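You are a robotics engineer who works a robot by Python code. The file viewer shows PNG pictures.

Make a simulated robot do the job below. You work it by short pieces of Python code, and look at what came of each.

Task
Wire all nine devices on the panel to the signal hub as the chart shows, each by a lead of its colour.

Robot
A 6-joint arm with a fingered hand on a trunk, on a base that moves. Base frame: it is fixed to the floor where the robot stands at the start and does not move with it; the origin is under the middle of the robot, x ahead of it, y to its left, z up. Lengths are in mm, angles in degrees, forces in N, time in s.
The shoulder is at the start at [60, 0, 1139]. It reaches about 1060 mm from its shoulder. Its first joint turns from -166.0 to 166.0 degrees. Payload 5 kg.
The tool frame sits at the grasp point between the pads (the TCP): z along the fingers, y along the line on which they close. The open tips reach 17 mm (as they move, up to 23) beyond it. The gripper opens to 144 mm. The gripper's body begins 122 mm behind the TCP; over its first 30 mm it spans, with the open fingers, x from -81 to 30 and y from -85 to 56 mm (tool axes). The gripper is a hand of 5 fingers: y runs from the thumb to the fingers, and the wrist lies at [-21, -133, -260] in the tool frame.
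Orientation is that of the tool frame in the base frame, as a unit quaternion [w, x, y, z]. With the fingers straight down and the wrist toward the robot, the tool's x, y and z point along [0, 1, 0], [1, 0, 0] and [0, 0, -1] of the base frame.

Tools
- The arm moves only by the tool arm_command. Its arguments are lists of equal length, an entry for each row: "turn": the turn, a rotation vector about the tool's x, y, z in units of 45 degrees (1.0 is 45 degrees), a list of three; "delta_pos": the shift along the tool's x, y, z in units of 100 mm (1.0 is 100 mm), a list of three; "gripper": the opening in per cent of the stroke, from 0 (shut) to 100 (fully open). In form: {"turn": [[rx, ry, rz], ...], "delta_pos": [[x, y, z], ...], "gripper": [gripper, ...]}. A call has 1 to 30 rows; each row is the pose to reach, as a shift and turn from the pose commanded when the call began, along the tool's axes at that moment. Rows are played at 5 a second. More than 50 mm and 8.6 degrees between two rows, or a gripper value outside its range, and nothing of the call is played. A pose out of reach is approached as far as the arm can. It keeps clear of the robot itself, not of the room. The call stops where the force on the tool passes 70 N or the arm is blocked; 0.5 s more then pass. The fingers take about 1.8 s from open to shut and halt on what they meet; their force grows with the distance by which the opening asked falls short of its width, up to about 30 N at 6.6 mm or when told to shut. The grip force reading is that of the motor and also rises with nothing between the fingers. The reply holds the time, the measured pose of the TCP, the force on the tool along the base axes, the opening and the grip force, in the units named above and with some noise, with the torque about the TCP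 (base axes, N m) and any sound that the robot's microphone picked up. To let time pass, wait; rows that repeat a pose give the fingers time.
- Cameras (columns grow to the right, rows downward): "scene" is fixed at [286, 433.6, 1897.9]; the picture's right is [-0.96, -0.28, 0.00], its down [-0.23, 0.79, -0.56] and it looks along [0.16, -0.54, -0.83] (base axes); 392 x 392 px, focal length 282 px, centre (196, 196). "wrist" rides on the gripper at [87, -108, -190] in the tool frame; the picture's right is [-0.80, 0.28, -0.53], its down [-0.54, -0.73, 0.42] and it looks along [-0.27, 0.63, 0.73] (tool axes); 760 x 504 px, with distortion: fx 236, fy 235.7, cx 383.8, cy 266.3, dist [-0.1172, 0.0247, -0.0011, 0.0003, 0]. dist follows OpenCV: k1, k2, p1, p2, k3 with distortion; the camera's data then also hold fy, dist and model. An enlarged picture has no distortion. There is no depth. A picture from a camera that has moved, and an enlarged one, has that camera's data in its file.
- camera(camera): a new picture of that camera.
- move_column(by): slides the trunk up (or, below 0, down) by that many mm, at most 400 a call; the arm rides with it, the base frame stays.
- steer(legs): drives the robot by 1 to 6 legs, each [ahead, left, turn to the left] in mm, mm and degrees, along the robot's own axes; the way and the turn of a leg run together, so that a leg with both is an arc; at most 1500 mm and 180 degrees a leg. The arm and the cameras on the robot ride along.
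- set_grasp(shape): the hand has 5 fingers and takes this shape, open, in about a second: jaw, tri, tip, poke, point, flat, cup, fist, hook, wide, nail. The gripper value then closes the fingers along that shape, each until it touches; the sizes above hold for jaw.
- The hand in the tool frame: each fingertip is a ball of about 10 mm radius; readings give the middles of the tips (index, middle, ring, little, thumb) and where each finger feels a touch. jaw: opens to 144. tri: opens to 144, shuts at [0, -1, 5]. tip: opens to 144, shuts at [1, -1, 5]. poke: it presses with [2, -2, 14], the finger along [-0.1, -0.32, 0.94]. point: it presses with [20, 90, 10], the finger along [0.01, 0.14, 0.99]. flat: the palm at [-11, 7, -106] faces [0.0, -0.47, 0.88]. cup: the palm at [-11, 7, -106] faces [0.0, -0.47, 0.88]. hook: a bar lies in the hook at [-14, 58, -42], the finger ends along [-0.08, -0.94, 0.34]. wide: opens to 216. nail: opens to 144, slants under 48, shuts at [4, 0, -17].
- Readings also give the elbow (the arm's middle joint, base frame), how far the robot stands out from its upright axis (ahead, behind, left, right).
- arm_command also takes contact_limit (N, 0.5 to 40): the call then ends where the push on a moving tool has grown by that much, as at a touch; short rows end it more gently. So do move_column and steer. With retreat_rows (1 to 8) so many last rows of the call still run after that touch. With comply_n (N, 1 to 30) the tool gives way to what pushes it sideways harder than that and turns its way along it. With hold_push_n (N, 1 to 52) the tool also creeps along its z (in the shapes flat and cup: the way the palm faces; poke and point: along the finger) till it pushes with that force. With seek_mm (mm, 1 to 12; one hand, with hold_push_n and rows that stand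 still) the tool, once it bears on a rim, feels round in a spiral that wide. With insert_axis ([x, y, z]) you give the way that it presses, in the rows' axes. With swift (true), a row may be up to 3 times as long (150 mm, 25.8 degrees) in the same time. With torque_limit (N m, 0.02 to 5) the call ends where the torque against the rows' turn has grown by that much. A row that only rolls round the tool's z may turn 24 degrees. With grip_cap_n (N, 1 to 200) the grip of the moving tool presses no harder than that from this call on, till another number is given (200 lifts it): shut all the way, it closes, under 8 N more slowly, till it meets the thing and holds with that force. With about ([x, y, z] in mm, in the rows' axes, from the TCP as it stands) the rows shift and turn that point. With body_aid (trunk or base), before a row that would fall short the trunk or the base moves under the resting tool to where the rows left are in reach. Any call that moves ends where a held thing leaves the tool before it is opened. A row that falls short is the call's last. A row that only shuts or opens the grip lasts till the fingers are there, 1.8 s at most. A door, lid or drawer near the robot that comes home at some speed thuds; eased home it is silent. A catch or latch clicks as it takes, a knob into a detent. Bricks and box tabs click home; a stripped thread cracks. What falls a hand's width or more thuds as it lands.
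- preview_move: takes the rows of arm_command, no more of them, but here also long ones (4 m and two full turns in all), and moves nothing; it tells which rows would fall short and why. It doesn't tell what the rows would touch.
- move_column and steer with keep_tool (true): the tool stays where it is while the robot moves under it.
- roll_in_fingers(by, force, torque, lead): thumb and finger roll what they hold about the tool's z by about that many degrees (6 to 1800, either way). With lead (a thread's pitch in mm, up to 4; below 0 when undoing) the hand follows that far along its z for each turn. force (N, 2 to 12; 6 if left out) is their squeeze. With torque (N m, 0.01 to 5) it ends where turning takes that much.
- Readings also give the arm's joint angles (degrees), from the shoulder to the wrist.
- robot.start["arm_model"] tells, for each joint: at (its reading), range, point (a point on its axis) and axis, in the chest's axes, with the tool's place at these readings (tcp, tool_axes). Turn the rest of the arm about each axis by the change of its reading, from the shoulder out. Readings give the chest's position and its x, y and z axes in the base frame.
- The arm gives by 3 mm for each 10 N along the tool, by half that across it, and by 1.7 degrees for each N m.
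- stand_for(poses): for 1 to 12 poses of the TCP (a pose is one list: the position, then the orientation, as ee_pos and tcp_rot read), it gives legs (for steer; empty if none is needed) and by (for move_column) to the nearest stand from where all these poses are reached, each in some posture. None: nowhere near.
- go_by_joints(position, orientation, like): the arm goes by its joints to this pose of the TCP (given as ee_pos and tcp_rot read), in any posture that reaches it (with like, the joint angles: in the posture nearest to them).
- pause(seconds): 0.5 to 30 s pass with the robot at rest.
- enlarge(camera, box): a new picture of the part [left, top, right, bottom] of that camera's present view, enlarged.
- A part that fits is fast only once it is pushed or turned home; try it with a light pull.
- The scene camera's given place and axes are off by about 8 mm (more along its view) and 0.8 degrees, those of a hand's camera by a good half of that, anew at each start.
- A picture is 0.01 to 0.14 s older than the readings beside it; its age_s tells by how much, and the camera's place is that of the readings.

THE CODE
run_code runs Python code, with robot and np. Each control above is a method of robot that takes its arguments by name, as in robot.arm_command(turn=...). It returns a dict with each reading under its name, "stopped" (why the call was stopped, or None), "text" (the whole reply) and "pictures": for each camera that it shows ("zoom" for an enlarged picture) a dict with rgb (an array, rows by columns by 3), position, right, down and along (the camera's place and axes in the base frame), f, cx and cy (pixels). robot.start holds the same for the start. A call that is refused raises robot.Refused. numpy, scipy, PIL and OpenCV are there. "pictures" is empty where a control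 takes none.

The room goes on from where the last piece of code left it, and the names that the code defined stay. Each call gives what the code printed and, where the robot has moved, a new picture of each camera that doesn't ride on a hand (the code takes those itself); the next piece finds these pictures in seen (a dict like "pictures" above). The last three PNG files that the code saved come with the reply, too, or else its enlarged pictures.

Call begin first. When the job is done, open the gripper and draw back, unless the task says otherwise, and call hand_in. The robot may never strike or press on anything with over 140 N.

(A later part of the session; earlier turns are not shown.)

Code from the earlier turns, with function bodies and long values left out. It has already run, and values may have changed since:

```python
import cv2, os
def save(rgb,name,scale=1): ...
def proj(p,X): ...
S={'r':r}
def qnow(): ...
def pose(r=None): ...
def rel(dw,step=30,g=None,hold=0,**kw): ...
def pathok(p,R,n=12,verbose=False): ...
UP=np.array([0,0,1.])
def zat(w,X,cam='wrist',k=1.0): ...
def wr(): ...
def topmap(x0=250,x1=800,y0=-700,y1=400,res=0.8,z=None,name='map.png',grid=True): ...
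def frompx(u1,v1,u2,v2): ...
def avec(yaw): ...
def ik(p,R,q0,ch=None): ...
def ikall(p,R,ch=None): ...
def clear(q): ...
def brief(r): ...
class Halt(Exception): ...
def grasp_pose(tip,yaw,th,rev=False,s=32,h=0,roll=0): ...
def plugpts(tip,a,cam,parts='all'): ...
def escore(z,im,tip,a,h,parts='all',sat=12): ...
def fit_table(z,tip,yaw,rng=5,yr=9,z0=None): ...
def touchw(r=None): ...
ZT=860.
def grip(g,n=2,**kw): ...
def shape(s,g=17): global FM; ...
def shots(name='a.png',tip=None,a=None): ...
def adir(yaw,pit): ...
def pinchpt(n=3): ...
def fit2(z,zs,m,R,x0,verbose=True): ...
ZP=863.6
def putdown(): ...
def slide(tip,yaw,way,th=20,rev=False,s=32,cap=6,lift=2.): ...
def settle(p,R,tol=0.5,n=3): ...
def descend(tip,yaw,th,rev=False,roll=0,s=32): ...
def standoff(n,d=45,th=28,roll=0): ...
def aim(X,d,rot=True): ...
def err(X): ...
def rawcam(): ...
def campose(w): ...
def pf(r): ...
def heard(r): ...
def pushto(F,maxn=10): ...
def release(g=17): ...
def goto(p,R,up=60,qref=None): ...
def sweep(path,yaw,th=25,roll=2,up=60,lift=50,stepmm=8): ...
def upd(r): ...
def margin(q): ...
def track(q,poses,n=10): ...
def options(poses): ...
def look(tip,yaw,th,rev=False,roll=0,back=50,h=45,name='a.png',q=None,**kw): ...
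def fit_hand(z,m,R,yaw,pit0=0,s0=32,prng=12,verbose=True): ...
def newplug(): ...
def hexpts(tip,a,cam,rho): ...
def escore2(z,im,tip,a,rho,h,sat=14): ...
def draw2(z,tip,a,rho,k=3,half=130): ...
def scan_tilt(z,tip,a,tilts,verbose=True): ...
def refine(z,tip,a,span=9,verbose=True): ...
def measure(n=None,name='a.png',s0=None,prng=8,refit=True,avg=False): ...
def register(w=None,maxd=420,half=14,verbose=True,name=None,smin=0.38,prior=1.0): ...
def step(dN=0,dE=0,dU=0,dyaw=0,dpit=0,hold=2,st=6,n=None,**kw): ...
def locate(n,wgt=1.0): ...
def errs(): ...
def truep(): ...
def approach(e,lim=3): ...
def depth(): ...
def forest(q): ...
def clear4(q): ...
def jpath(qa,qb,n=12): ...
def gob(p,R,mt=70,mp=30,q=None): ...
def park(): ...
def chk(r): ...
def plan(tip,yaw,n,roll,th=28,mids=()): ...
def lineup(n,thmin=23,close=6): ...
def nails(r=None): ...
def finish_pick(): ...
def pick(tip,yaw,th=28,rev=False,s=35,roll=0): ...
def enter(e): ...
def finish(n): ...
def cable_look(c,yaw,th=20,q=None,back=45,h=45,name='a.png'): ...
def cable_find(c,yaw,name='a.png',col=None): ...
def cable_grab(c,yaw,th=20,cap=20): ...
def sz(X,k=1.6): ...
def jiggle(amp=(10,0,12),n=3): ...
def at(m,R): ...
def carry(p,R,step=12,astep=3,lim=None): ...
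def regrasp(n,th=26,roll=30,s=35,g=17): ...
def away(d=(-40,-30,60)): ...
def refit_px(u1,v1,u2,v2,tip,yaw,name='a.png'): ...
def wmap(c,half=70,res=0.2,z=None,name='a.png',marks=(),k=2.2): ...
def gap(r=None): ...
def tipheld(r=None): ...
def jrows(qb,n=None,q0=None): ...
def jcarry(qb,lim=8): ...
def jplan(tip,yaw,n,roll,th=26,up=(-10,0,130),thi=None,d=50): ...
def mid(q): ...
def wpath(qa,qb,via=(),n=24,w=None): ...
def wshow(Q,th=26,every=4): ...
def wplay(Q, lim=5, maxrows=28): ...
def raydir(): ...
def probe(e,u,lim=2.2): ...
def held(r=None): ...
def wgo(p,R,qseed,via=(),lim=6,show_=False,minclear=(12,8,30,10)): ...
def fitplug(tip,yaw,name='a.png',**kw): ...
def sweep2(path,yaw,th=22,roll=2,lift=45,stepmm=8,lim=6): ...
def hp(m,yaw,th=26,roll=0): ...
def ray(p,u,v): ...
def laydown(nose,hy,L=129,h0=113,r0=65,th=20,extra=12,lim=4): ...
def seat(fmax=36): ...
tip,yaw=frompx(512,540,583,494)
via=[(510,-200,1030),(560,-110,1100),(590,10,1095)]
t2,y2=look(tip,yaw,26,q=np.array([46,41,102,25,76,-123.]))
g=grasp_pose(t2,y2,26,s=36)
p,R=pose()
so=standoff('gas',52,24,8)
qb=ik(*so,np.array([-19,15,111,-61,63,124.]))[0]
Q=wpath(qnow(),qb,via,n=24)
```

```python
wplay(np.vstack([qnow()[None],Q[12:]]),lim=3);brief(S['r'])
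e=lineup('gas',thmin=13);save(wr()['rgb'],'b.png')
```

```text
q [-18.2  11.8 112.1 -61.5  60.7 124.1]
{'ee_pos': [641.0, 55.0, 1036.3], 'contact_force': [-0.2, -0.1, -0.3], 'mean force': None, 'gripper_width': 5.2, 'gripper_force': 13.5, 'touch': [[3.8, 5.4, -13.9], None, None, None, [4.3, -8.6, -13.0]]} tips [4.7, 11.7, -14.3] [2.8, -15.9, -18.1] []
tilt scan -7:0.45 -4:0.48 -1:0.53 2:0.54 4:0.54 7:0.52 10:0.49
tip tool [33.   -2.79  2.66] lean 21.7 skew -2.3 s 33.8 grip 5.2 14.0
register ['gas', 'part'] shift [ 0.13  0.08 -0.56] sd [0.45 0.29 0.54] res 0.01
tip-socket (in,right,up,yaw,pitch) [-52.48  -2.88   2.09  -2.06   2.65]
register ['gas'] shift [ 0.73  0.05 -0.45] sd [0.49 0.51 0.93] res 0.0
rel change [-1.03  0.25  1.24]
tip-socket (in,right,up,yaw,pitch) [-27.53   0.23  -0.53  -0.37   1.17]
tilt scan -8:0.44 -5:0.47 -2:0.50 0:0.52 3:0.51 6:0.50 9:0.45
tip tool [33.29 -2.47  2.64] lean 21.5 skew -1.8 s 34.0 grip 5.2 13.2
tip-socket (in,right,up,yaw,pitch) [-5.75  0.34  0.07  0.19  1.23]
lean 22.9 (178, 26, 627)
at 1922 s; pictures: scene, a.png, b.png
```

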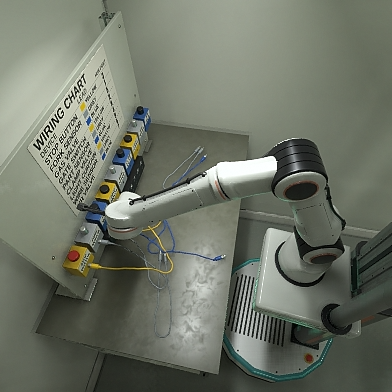

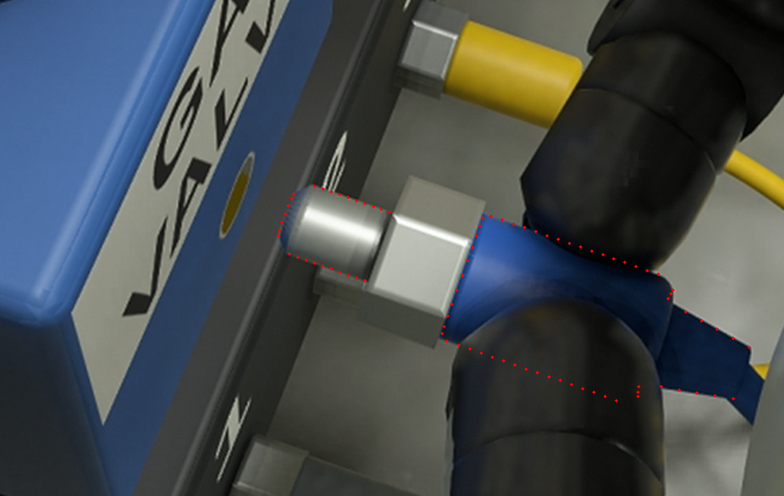

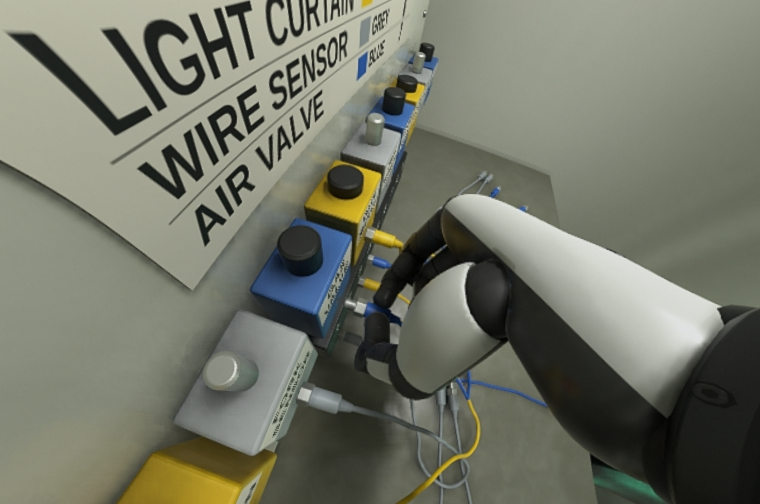

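```python
d=probe(e,0.9)
if d>2.2 and pf(S['r'])[0]<2.8: finish('gas')
```

```text
STOPPED: stopped in row 14: the force on the tool changed by as much as was asked; the commanded po
depth 2.8 force [ 1.47  0.11 -0.72] 3.9 13.3
3.5:3(0,-1) 5.5:5(0,-1) 7.1:9(0,-0) 7.4:12(-1,1) 10.5:9(-1,-0) 12.5:9(-0,0)['heard: snap'] 12.9:12(-1,0) 12.6:15(-2,0) 13.5:17(-2,1) 13.5:19(1,1) 13.7:19(1,2) 14.2:21(1,1)
pull [-3.12  2.06 -0.57] depth 11.5 re-pushed 13.7 rest 13.0
done gas {1, 2, 3, 4, 5, 'fork', 'gas', 'stop', 'gate'}
at 1962 s; pictures: scene, b.png
```

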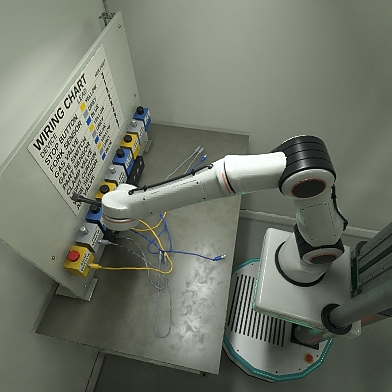

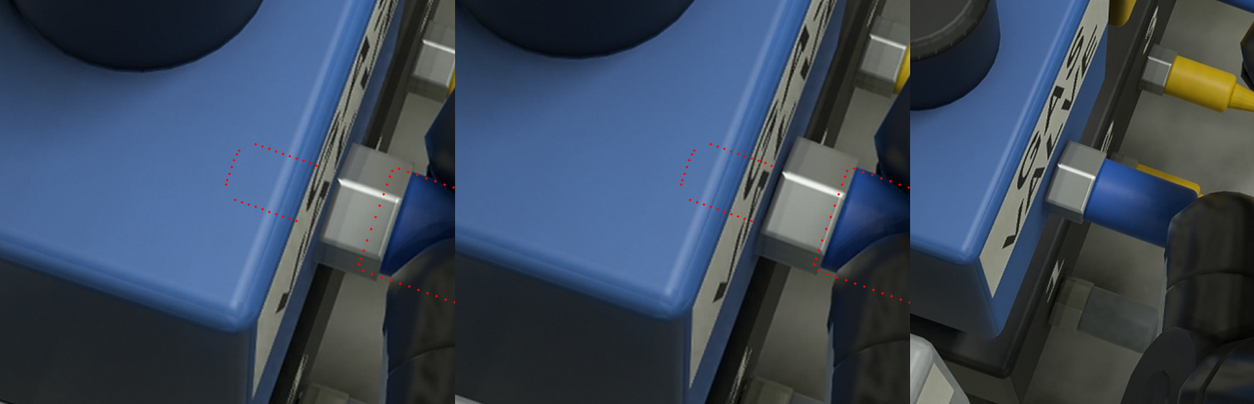

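```python
away((-40,0,70));topmap(230,800,-620,400,0.8)
```

```text
at 1970 s; pictures: scene, map.png
```

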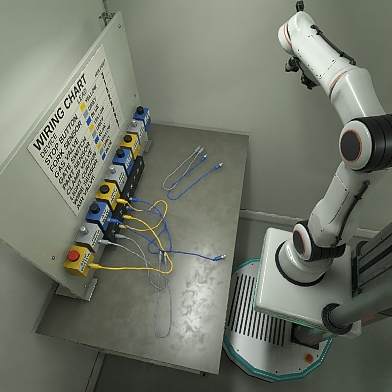

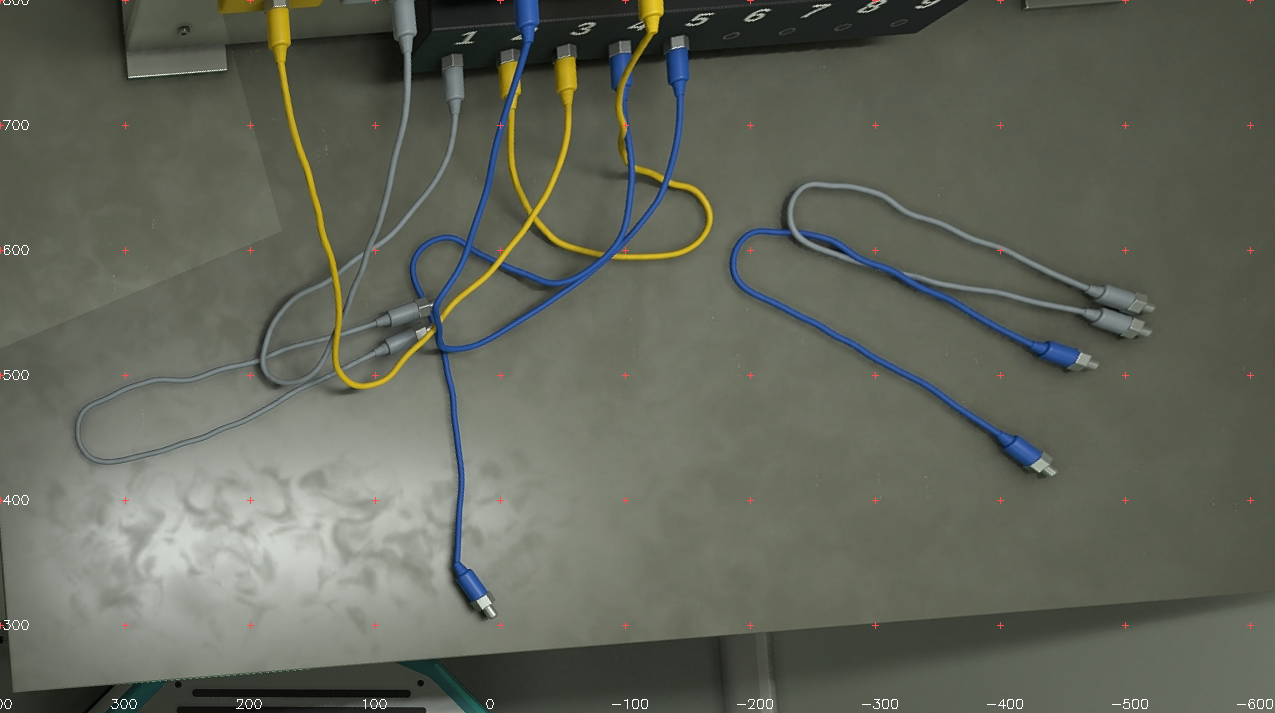

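```python
th=18;cb=np.array([605,-385,ZP-3]);hy=68
g=grasp_pose(cb,hy,th,s=2)
for qa in ikall(*g):
    print(np.round(qa),track(qa,[g,(g[0]+np.array([-10,0,130]),g[1])]))
for z,hy_,th_ in [(1150,50,20),(1300,40,30),(1420,30,35),(1420,0,35),(1460,30,45)]:
    print(z,hy_,th_,[(np.round(q).astype(int).tolist(),clear(q)) for q in ikall(*hp((580,-380,z),hy_,th_))])
```

```text
[  47.   43.   94. -102.  -36.  113.] (np.float64(0.0), 2, 38, 37, [13, 95, 148], array([  48.,   30.,   95., -116.,  -45.,  134.]))
[ 47.  43.  94.  59.  36. -86.] (np.float64(0.0), 2, 52, 37, [13, 95, 148], array([ 48.,  30.,  95.,  41.,  45., -70.]))
1150 50 20 [([46, 13, 97, 23, 44, -33], (279, 177, 165)), ([46, 13, 98, -135, -44, 170], (279, 177, 165))]
1300 40 30 [([48, 7, 87, 15, 57, -16], (430, 192, 168))]
1420 30 35 [([47, 6, 73, 4, 67, 2], (537, 200, 180)), ([47, 6, 73, -140, -66, -142], (537, 200, 180))]
1420 0 35 [([34, 1, 79, -35, 63, 55], (543, 210, 209))]
1460 30 45 [([50, 5, 72, 15, 67, 0], (538, 202, 177)), ([50, 5, 72, -128, -67, -143], (538, 202, 177))]
at 1970 s; pictures: none, as the robot has not moved
```

```python
grip(13)
c2,hy2=cable_look(cb,hy,th,q=np.array([47,43,94,59,36,-86.]),name='b.png')
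if np.linalg.norm(c2[:2]-cb[:2])<8:
    cable_grab(c2,hy2,th=th)
    p,R=pose();carry(p+np.array([-5,-8,50]),R,step=6,lim=3);p,R=pose();carry(p+np.array([-5,0,100]),R,step=8,lim=3);brief(S['r'])
    save(np.hstack([wr()['rgb'],cv2.resize(sz(np.array([580,-380,900.]),1.3),(504,504))]),'a.png')
```

```text
cable [ 608.15 -386.27  859.6 ] 72.0 68.7
STOPPED: stopped in row 13: the force on the tool changed by as much as was asked; the commanded po
tips above table 11.7 xy err [1.08 1.17] touch [[-2.9, 13.0, -7.1], None, None, None, [-2.4, -11.7, -6.4]] [[620.1, -393.7, 860.4], [596.9, -385.3, 859.8]] [0.1, 0.3, 1.3]
{'ee_pos': [608.2, -383.1, 860.8], 'contact_force': [-1.0, -0.3, -1.1], 'mean force': None, 'gripper_width': 0.0, 'gripper_force': 8.7, 'touch': None} tips [7.0, 6.6, -14.9] [3.8, -10.2, -17.1] []
{'ee_pos': [598.9, -393.2, 1011.4], 'contact_force': [-0.9, 0.0, -0.1], 'mean force': None, 'gripper_width': 0.0, 'gripper_force': 9.1, 'touch': None} tips [7.0, 6.6, -14.9] [3.8, -10.2, -17.1] []
at 1998 s; pictures: scene, b.png, a.png
```

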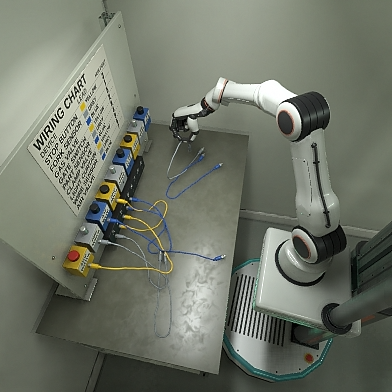

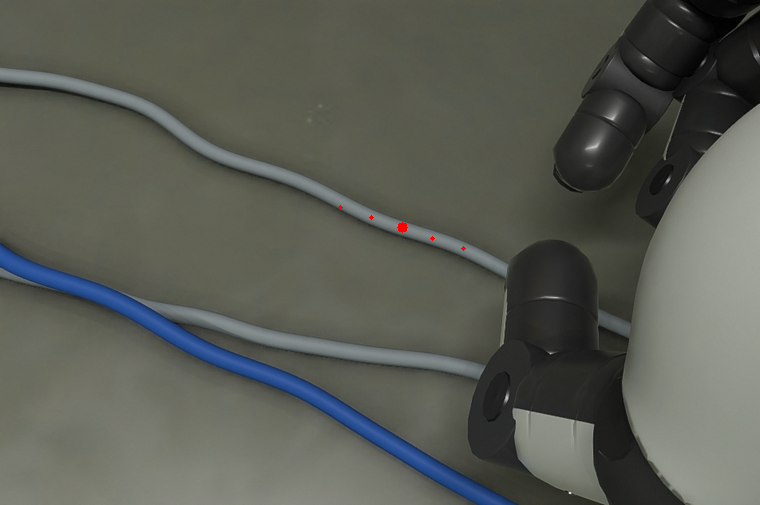

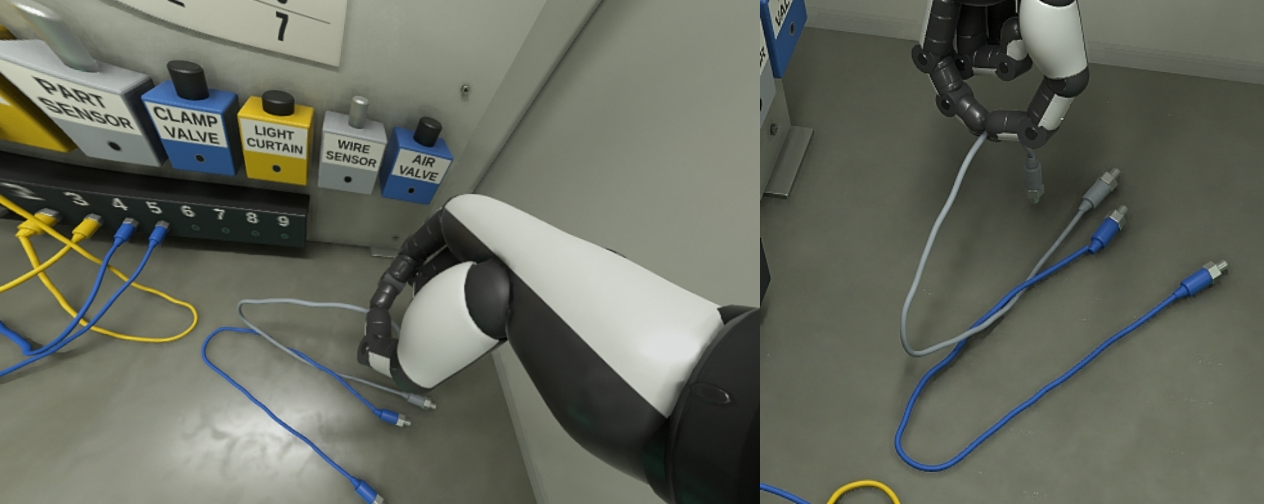

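```python
def two(X,k=1.3,name='a.png'): save(np.hstack([wr()['rgb'],cv2.resize(sz(np.array(X,float),k),(504,504))]),name)
carry(*hp((590,-390,1200),60,22),step=10,lim=3);two((560,-400,900))
```

```text
at 2006 s; pictures: scene, a.png
```

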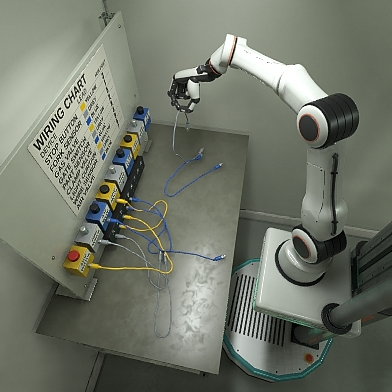

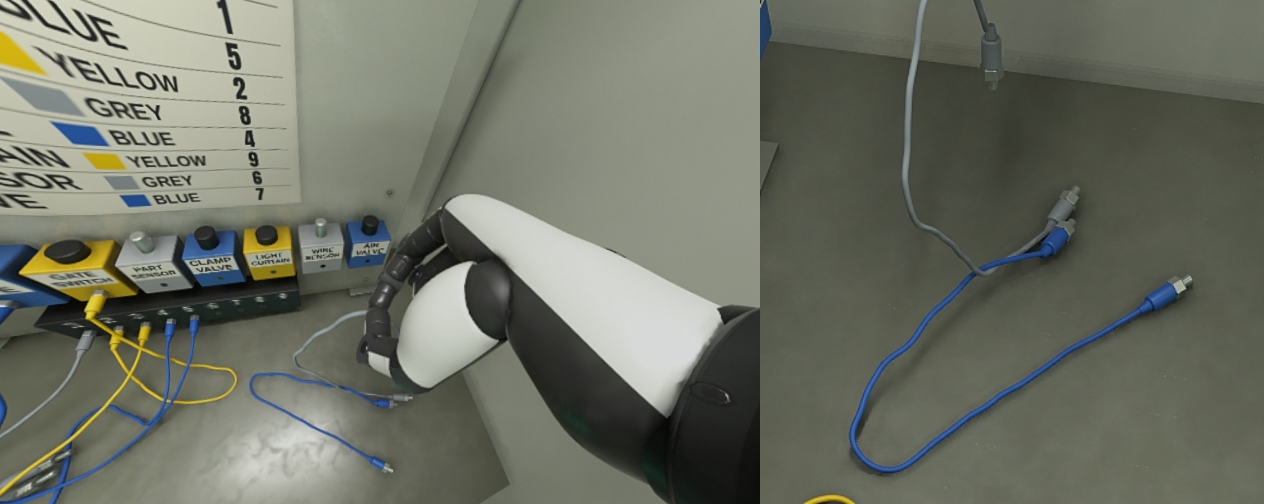

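```python
carry(*hp((500,-400,1230),55,25),step=10,lim=3);a=cv2.resize(sz(np.array([540,-420,900.]),1.0),(504,504))
carry(*hp((490,-420,1310),50,28),step=8,lim=3);b=cv2.resize(sz(np.array([540,-420,900.]),1.0),(504,504));save(np.hstack([a,b]),'a.png')
```

```text
at 2018 s; pictures: scene, a.png
```

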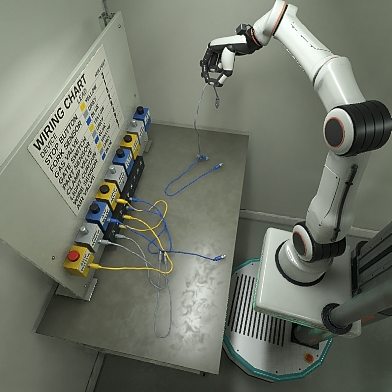

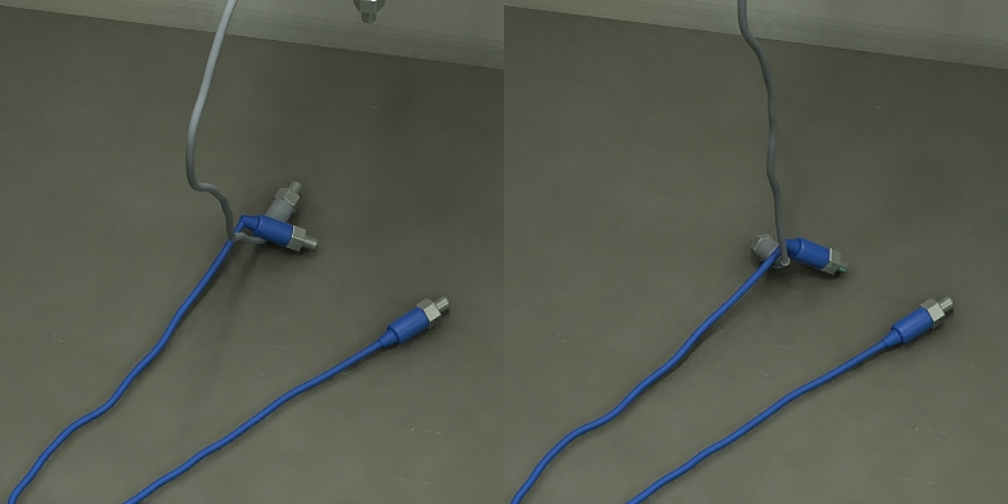

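```python
carry(*hp((470,-415,1350),48,30),step=5,lim=3);a=cv2.resize(sz(np.array([520,-420,900.]),1.0),(504,504))
carry(*hp((465,-410,1400),45,32),step=5,lim=3);b=cv2.resize(sz(np.array([520,-420,900.]),1.0),(504,504));save(np.hstack([a,b]),'a.png');print(qnow())
```

```text
[ 63.3   5.2  75.6  14.5  84.9 -35.7]
at 2024 s; pictures: scene, a.png
```

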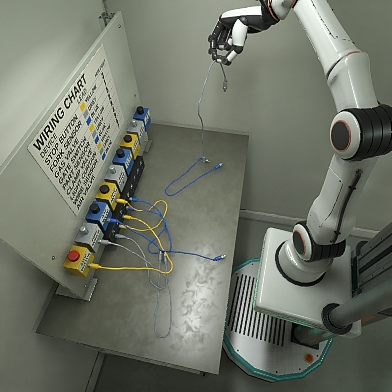

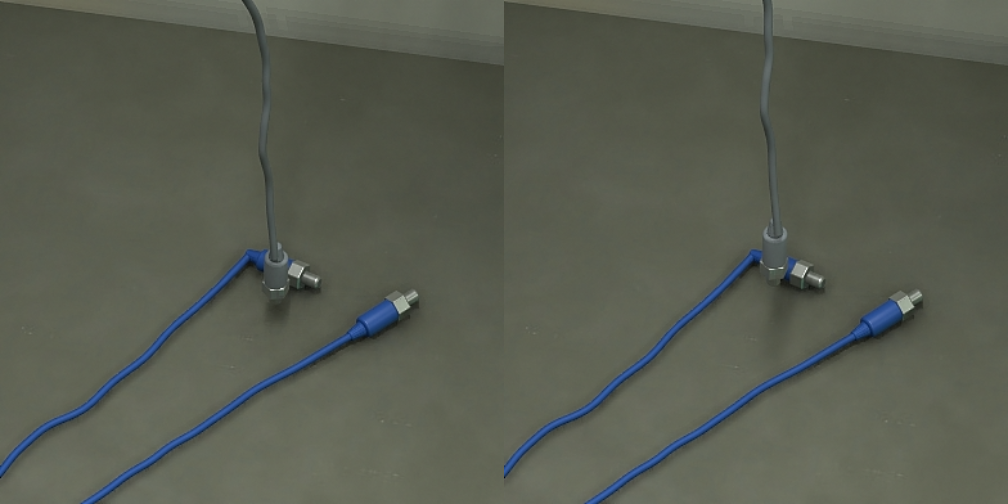

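```python
carry(*hp((670,-475,1385),35,32),step=7,lim=3);upd(robot.pause(seconds=2))
print(qnow(),clear(qnow()))
a=cv2.resize(sz(np.array([680,-460,900.]),0.9),(504,504))
carry(*hp((670,-475,1345),35,32),step=6,lim=3);upd(robot.pause(seconds=1))
b=cv2.resize(sz(np.array([680,-460,900.]),0.9),(504,504));save(np.hstack([a,b]),'a.png');topmap(400,800,-620,-200,0.6)
```

```text
[47.2 35.9 34.4 -0.5 79.9 -5.4] (453, 111, 72)
at 2045 s; pictures: scene, a.png, map.png
```

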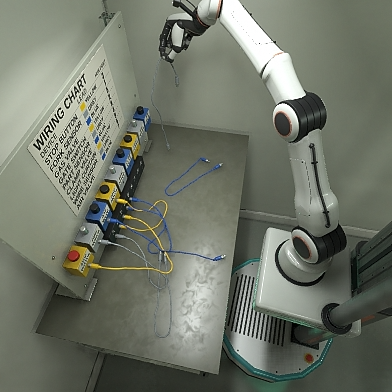

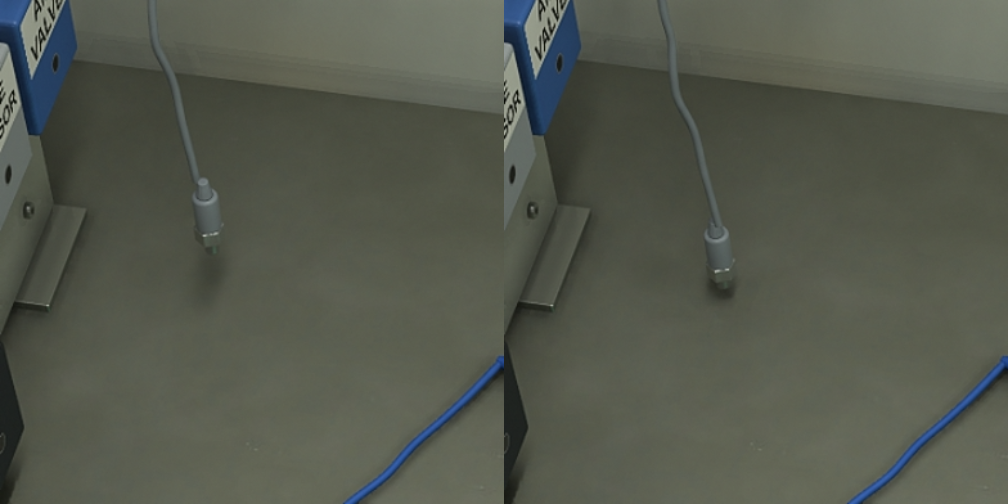

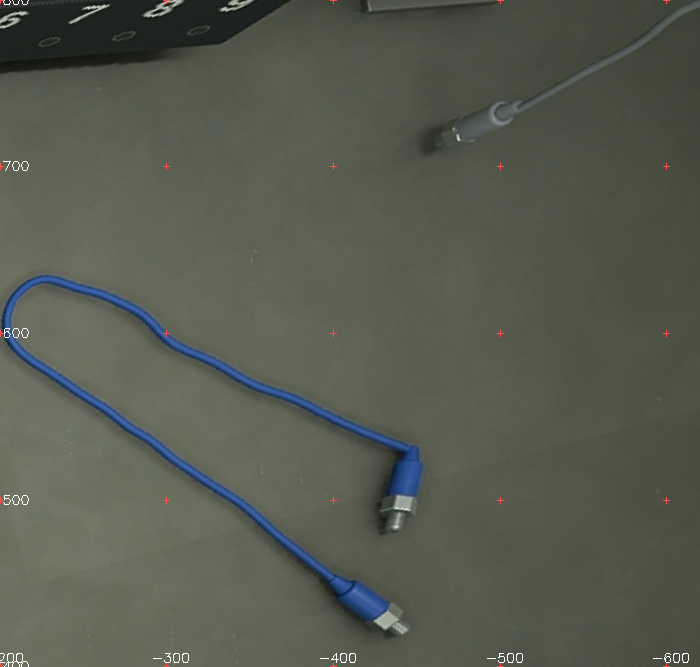

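```python
a=cv2.resize(sz(np.array([715,-462,900.]),0.3),(504,504),interpolation=cv2.INTER_CUBIC);w=wr();print(proj(w,np.array([715,-462,900.])))
b=zat(w,np.array([715,-462,905.]),k=0.5)['rgb'];save(np.hstack([a,b[:504],w['rgb'][:,150:550]]),'a.png')
```

```text
[360.82 389.73]
at 2048 s; pictures: a.png
```

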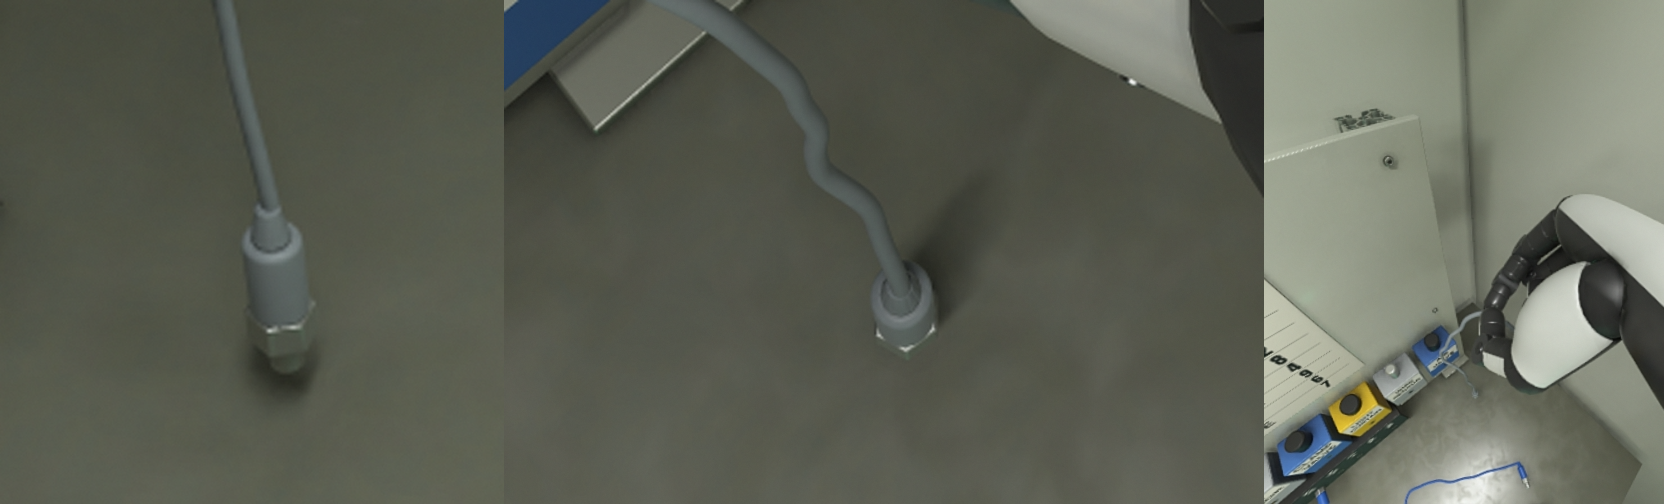

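```python
for m,hy_ in [((655,-475,1336),33),((610,-478,1318),28),((555,-480,1280),20),((510,-465,1220),8)]:
    carry(*hp(m,hy_,30),step=8,lim=3)
print(qnow());topmap(300,800,-620,-100,0.7);save(wr()['rgb'],'a.png')
```

```text
[ 49.9   2.5 103.   -5.   32.8  31.2]
at 2064 s; pictures: scene, map.png, a.png
```

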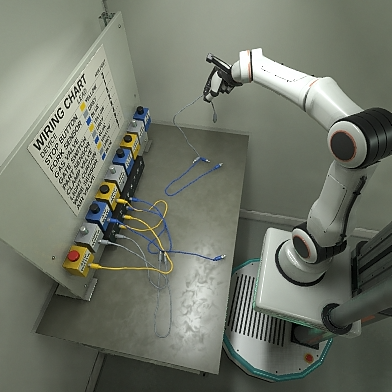

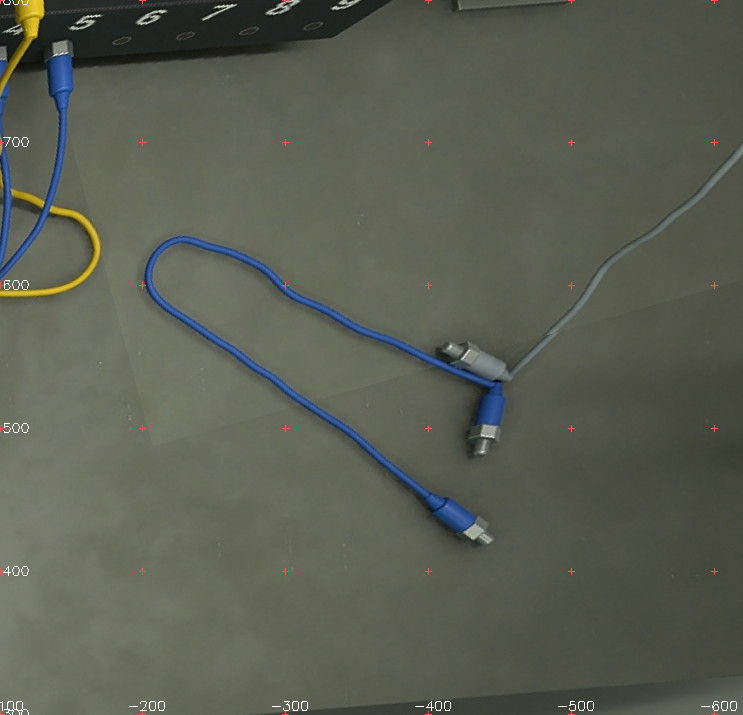

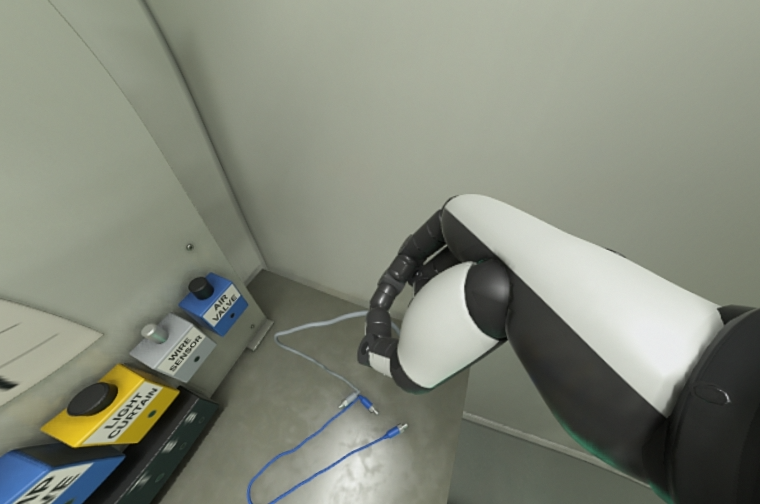

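```python
carry(*hp((530,-460,1300),8,30),step=8,lim=3);carry(*hp((530,-455,1390),8,32),step=8,lim=3)
a=cv2.resize(sz(np.array([540,-440,900.]),0.9),(504,504))
tg=hp((365,-250,1390),-45,30);print(pathok(*tg,16))
save(a,'a.png')
```

```text
(np.float64(0.0035844833720463406), np.float64(6.409406768487358), array([  9.87, -21.47, 102.  , -87.79, 120.32,  86.75]))
at 2072 s; pictures: scene, a.png
```

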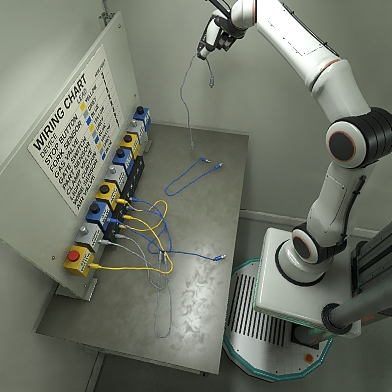

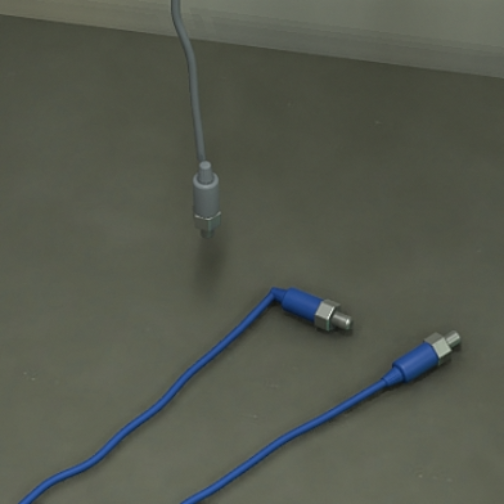

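```python
carry(*hp((385,-245,1390),-45,30),step=7,lim=3);upd(robot.pause(seconds=2))
for m in [(385,-245,1342),(410,-270,1300),(445,-300,1220),(480,-300,1140)]:
    carry(*hp(m,-45,26),step=8,lim=3)
print(qnow(),clear4(qnow()));topmap(280,800,-620,50,0.7);save(wr()['rgb'],'a.png')
```

```text
[ 14.5   2.3 113.5 -72.2  85.3 123.2] (271, 220, 327, 258)
at 2105 s; pictures: scene, map.png, a.png
```

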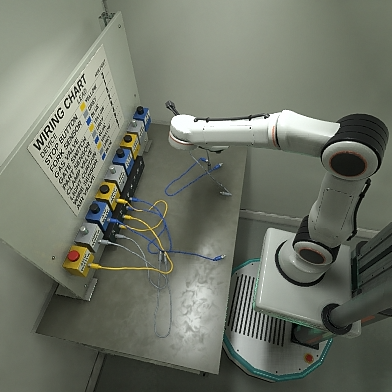

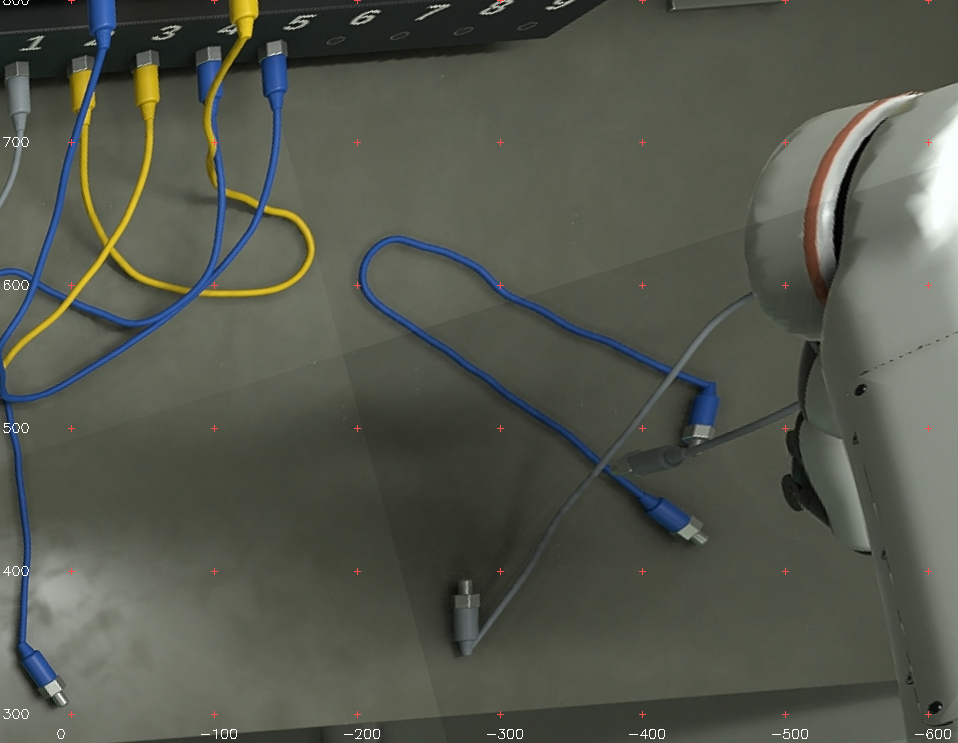

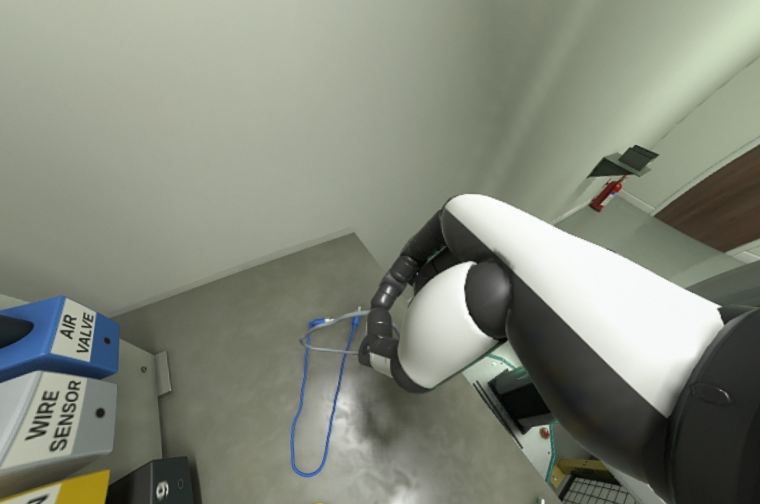

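```python
for m in [(440,-290,1220),(395,-255,1300),(370,-235,1355)]: carry(*hp(m,-45,27),step=8,lim=3)
upd(robot.pause(seconds=4));ims=[cv2.resize(sz(np.array([420,-290,890.]),0.7),(400,400))]
for m in [(385,-248,1334),(425,-280,1322),(470,-310,1290)]:
    carry(*hp(m,-45,27),step=6,lim=3);ims.append(cv2.resize(sz(np.array([420,-290,890.]),0.7),(400,400)))
save(np.hstack(ims),'a.png')
```

```text
at 2129 s; pictures: scene, a.png
```

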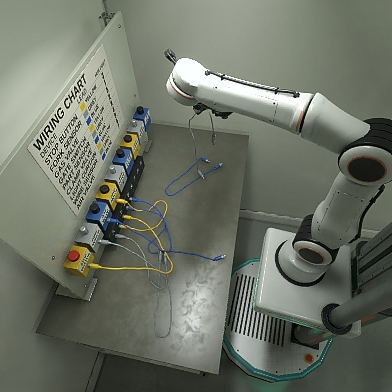

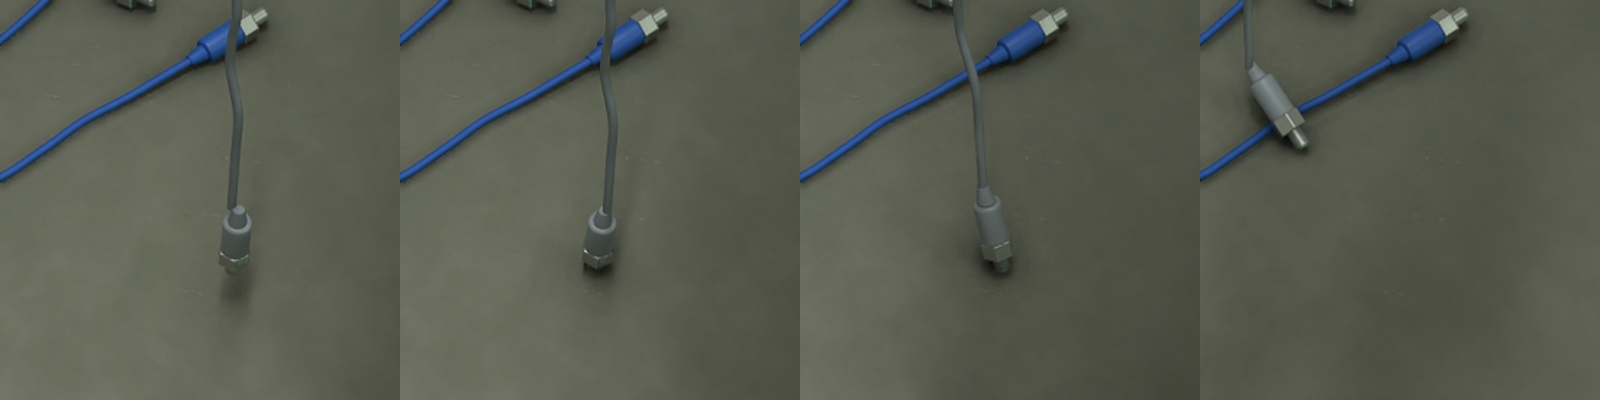

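```python
for m in [(520,-335,1200),(545,-305,1110),(515,-215,1045)]: carry(*hp(m,-45,22),step=8,lim=3)
a=cv2.resize(sz(np.array([480,-280,890.]),1.5),(504,504));save(np.hstack([wr()['rgb'],a]),'a.png');print(clear4(qnow()))
```

```text
(175, 167, 408, 131)
at 2147 s; pictures: scene, a.png
```

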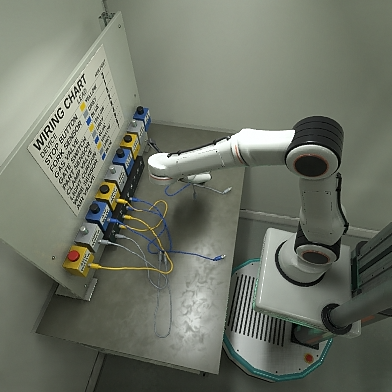

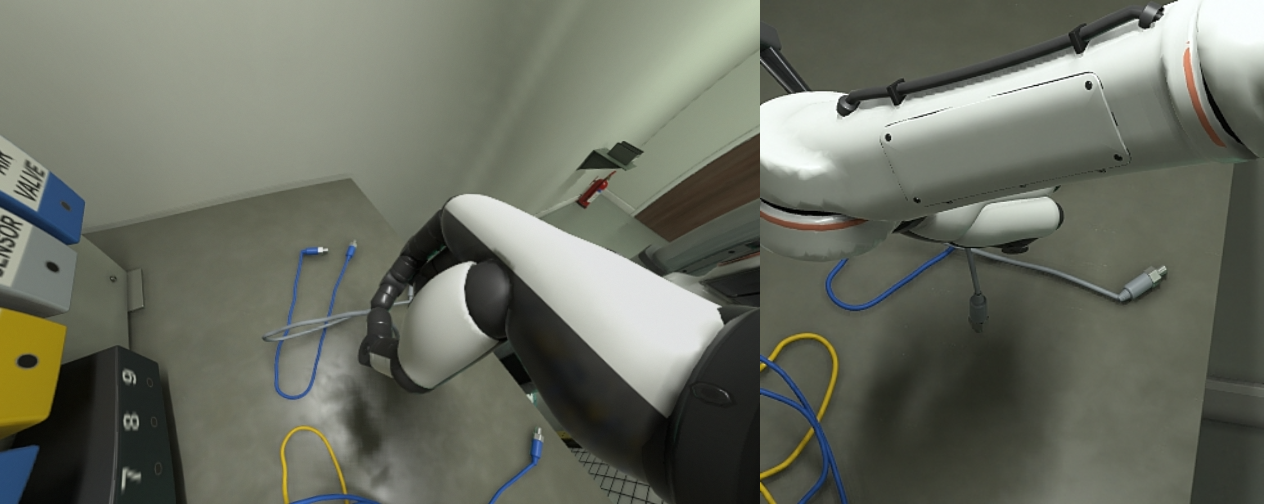

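```python
def laydown(nose,hy,L=129,h0=113,r0=65,th=20,extra=12,lim=4,let=True):
    a=avec(hy);n=np.array([nose[0],nose[1],ZT])
    carry(*hp(n+a*r0+UP*(h0+14),hy,th),step=10,lim=lim)
    for rr,hh in [(r0+8,h0-2),(r0+30,h0-14),(r0+52,h0-42),(L-3,h0*0.35),(L+extra,20)]:
        carry(*hp(n+a*rr+UP*hh,hy,th),step=7,lim=lim)
    if let: letgo()
def letgo():
    grip(14);chk(rel([0,0,12],step=4));chk(rel([0,0,60],step=15))
laydown((478,-140),-42,L=145,h0=138,r0=55,let=False,lim=3)
a=cv2.resize(sz(np.array([460,-260,890.]),1.5),(504,504));save(np.hstack([wr()['rgb'],a]),'a.png');print(clear4(qnow()))
```

```text
(10, 48, 367, 20)
at 2161 s; pictures: scene, a.png
```

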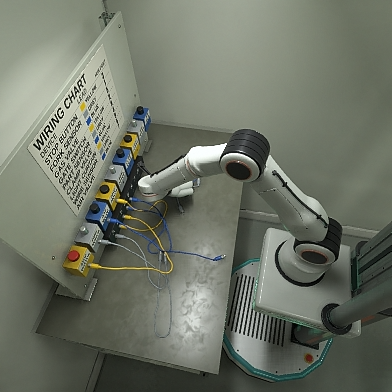

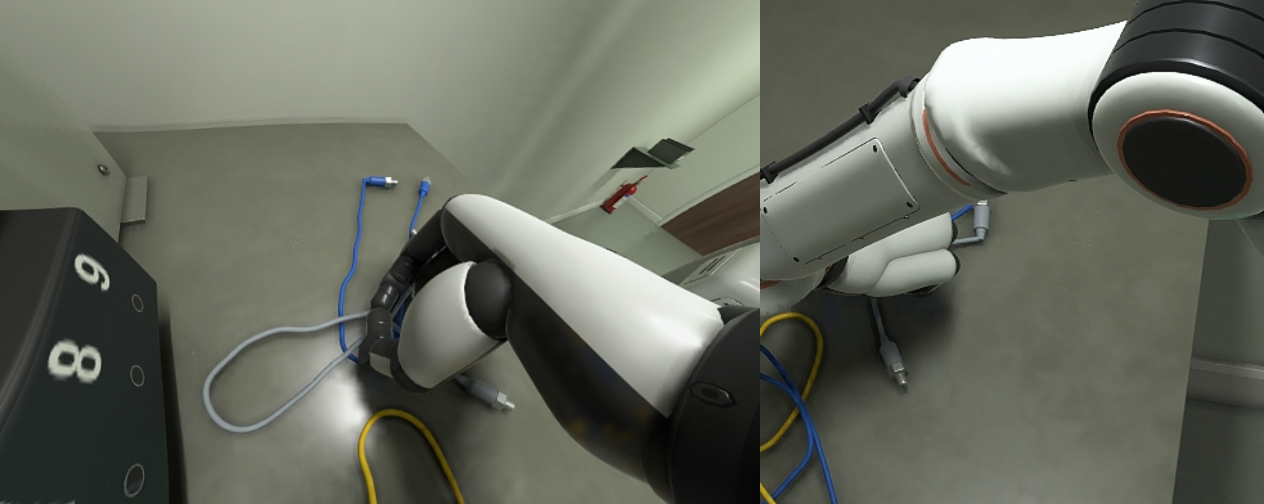

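```python
letgo();chk(rel([-20,0,40],step=20));park();topmap(280,800,-620,50,0.6)
```

```text
at 2171 s; pictures: scene, map.png
```

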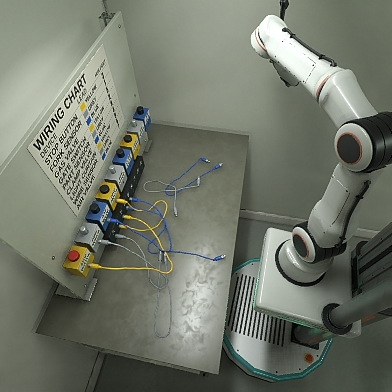

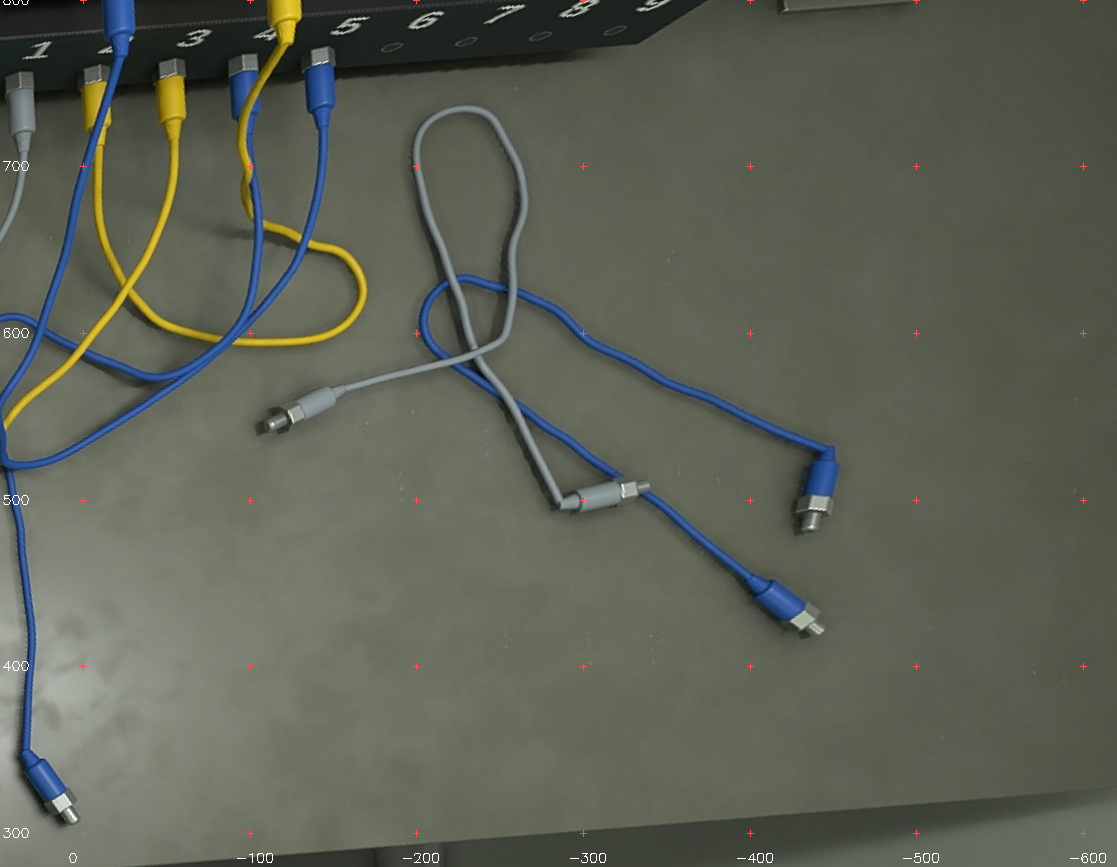

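```python
tip,yaw=frompx(262,427,345,389);print(tip,yaw);grip(17)
g=grasp_pose(tip,yaw,26,s=36);so=standoff(6,52,26,30);via=[(560,-150,1010),(600,-160,975)]
for q0 in ikall(*g):
    qa=ik(g[0]+np.array([-10,0,90]),g[1],q0)[0]
    for qb in ikall(*so):
        print('from',np.round(q0),clear4(q0),'to',np.round(qb))
        if np.abs(qa-qb).max()<270: Q=wpath(qa,qb,via,n=24);wshow(Q,26,4)
```

```text
[ 543.96 -107.55  863.6 ] 114.59979060515752
from [  35.   40.  103. -104.  -65.  103.] (0, 95, 289, -1) to [ 18.  24. 112.  -9.  25.  78.]
[  36   29  105 -107  -71  114] [ 549 -140  961] yaw 114 pitch 0 roll 0 (90, 105, 289, 58) 42
[ 39  18 122 -91 -55 108] [ 555 -146  988] yaw 88 pitch 2 roll -5 (118, 121, 329, 83) 25
[ 36   9 132 -74 -39 102] [ 565 -151 1006] yaw 68 pitch 4 roll -6 (135, 125, 377, 94) 15
[ 29  10 133 -58 -23  96] [ 586 -156  987] yaw 51 pitch 5 roll -1 (118, 115, 378, 74) 14
[ 22  12 130 -41  -7  90] [ 608 -159  969] yaw 35 pitch 4 roll 5 (98, 105, 386, 59) 17
[ 18  17 122 -25   9  84] [ 630 -158  952] yaw 20 pitch 3 roll 15 (78, 92, 401, 40) 25
[ 18  24 112  -9  25  78] [ 653 -156  935] yaw 4 pitch 0 roll 30 (55, 76, 395, 21) 35
min [ 55  76 289  21] 13.398096908522206
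from [  35.   40.  103.   41.   65. -112.] (0, 95, 289, -1) to [ 18.  24. 112.  -9.  25.  78.]
[  36   29  105   34   71 -106] [ 549 -140  961] yaw 114 pitch 0 roll 0 (90, 105, 289, 58) 42
[ 33  24 106  27  63 -75] [ 555 -146  988] yaw 98 pitch 0 roll 12 (115, 103, 313, 77) 41
[ 31  19 107  20  56 -45] [ 565 -151 1006] yaw 79 pitch -1 roll 20 (130, 95, 339, 92) 40
[ 28  20 107  12  48 -14] [ 586 -156  987] yaw 59 pitch -3 roll 26 (110, 87, 361, 74) 40
[ 24  21 109   5  40  16] [ 608 -159  969] yaw 40 pitch -5 roll 27 (92, 87, 369, 61) 38
[ 21  22 110  -2  33  47] [ 630 -158  952] yaw 21 pitch -4 roll 28 (75, 89, 390, 42) 37
[ 18  24 112  -9  25  78] [ 653 -156  935] yaw 4 pitch 0 roll 30 (55, 76, 395, 21) 35
min [ 55  76 289  21] 35.00403623980745
at 2172 s; pictures: scene
```

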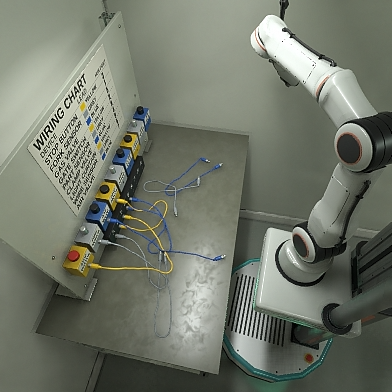

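```python
t2,y2=look(tip,yaw,26,q=np.array([35,40,103,41,65,-112.]),h=55)
```

```text
look [ 543.96 -107.55  863.6 ] 114.6 -> [ 544.85 -104.77  863.6 ] 115.1 0.57 [  37.5   38.8   94.7   31.5   73.  -106.3]
at 2180 s; pictures: scene, a.png
```

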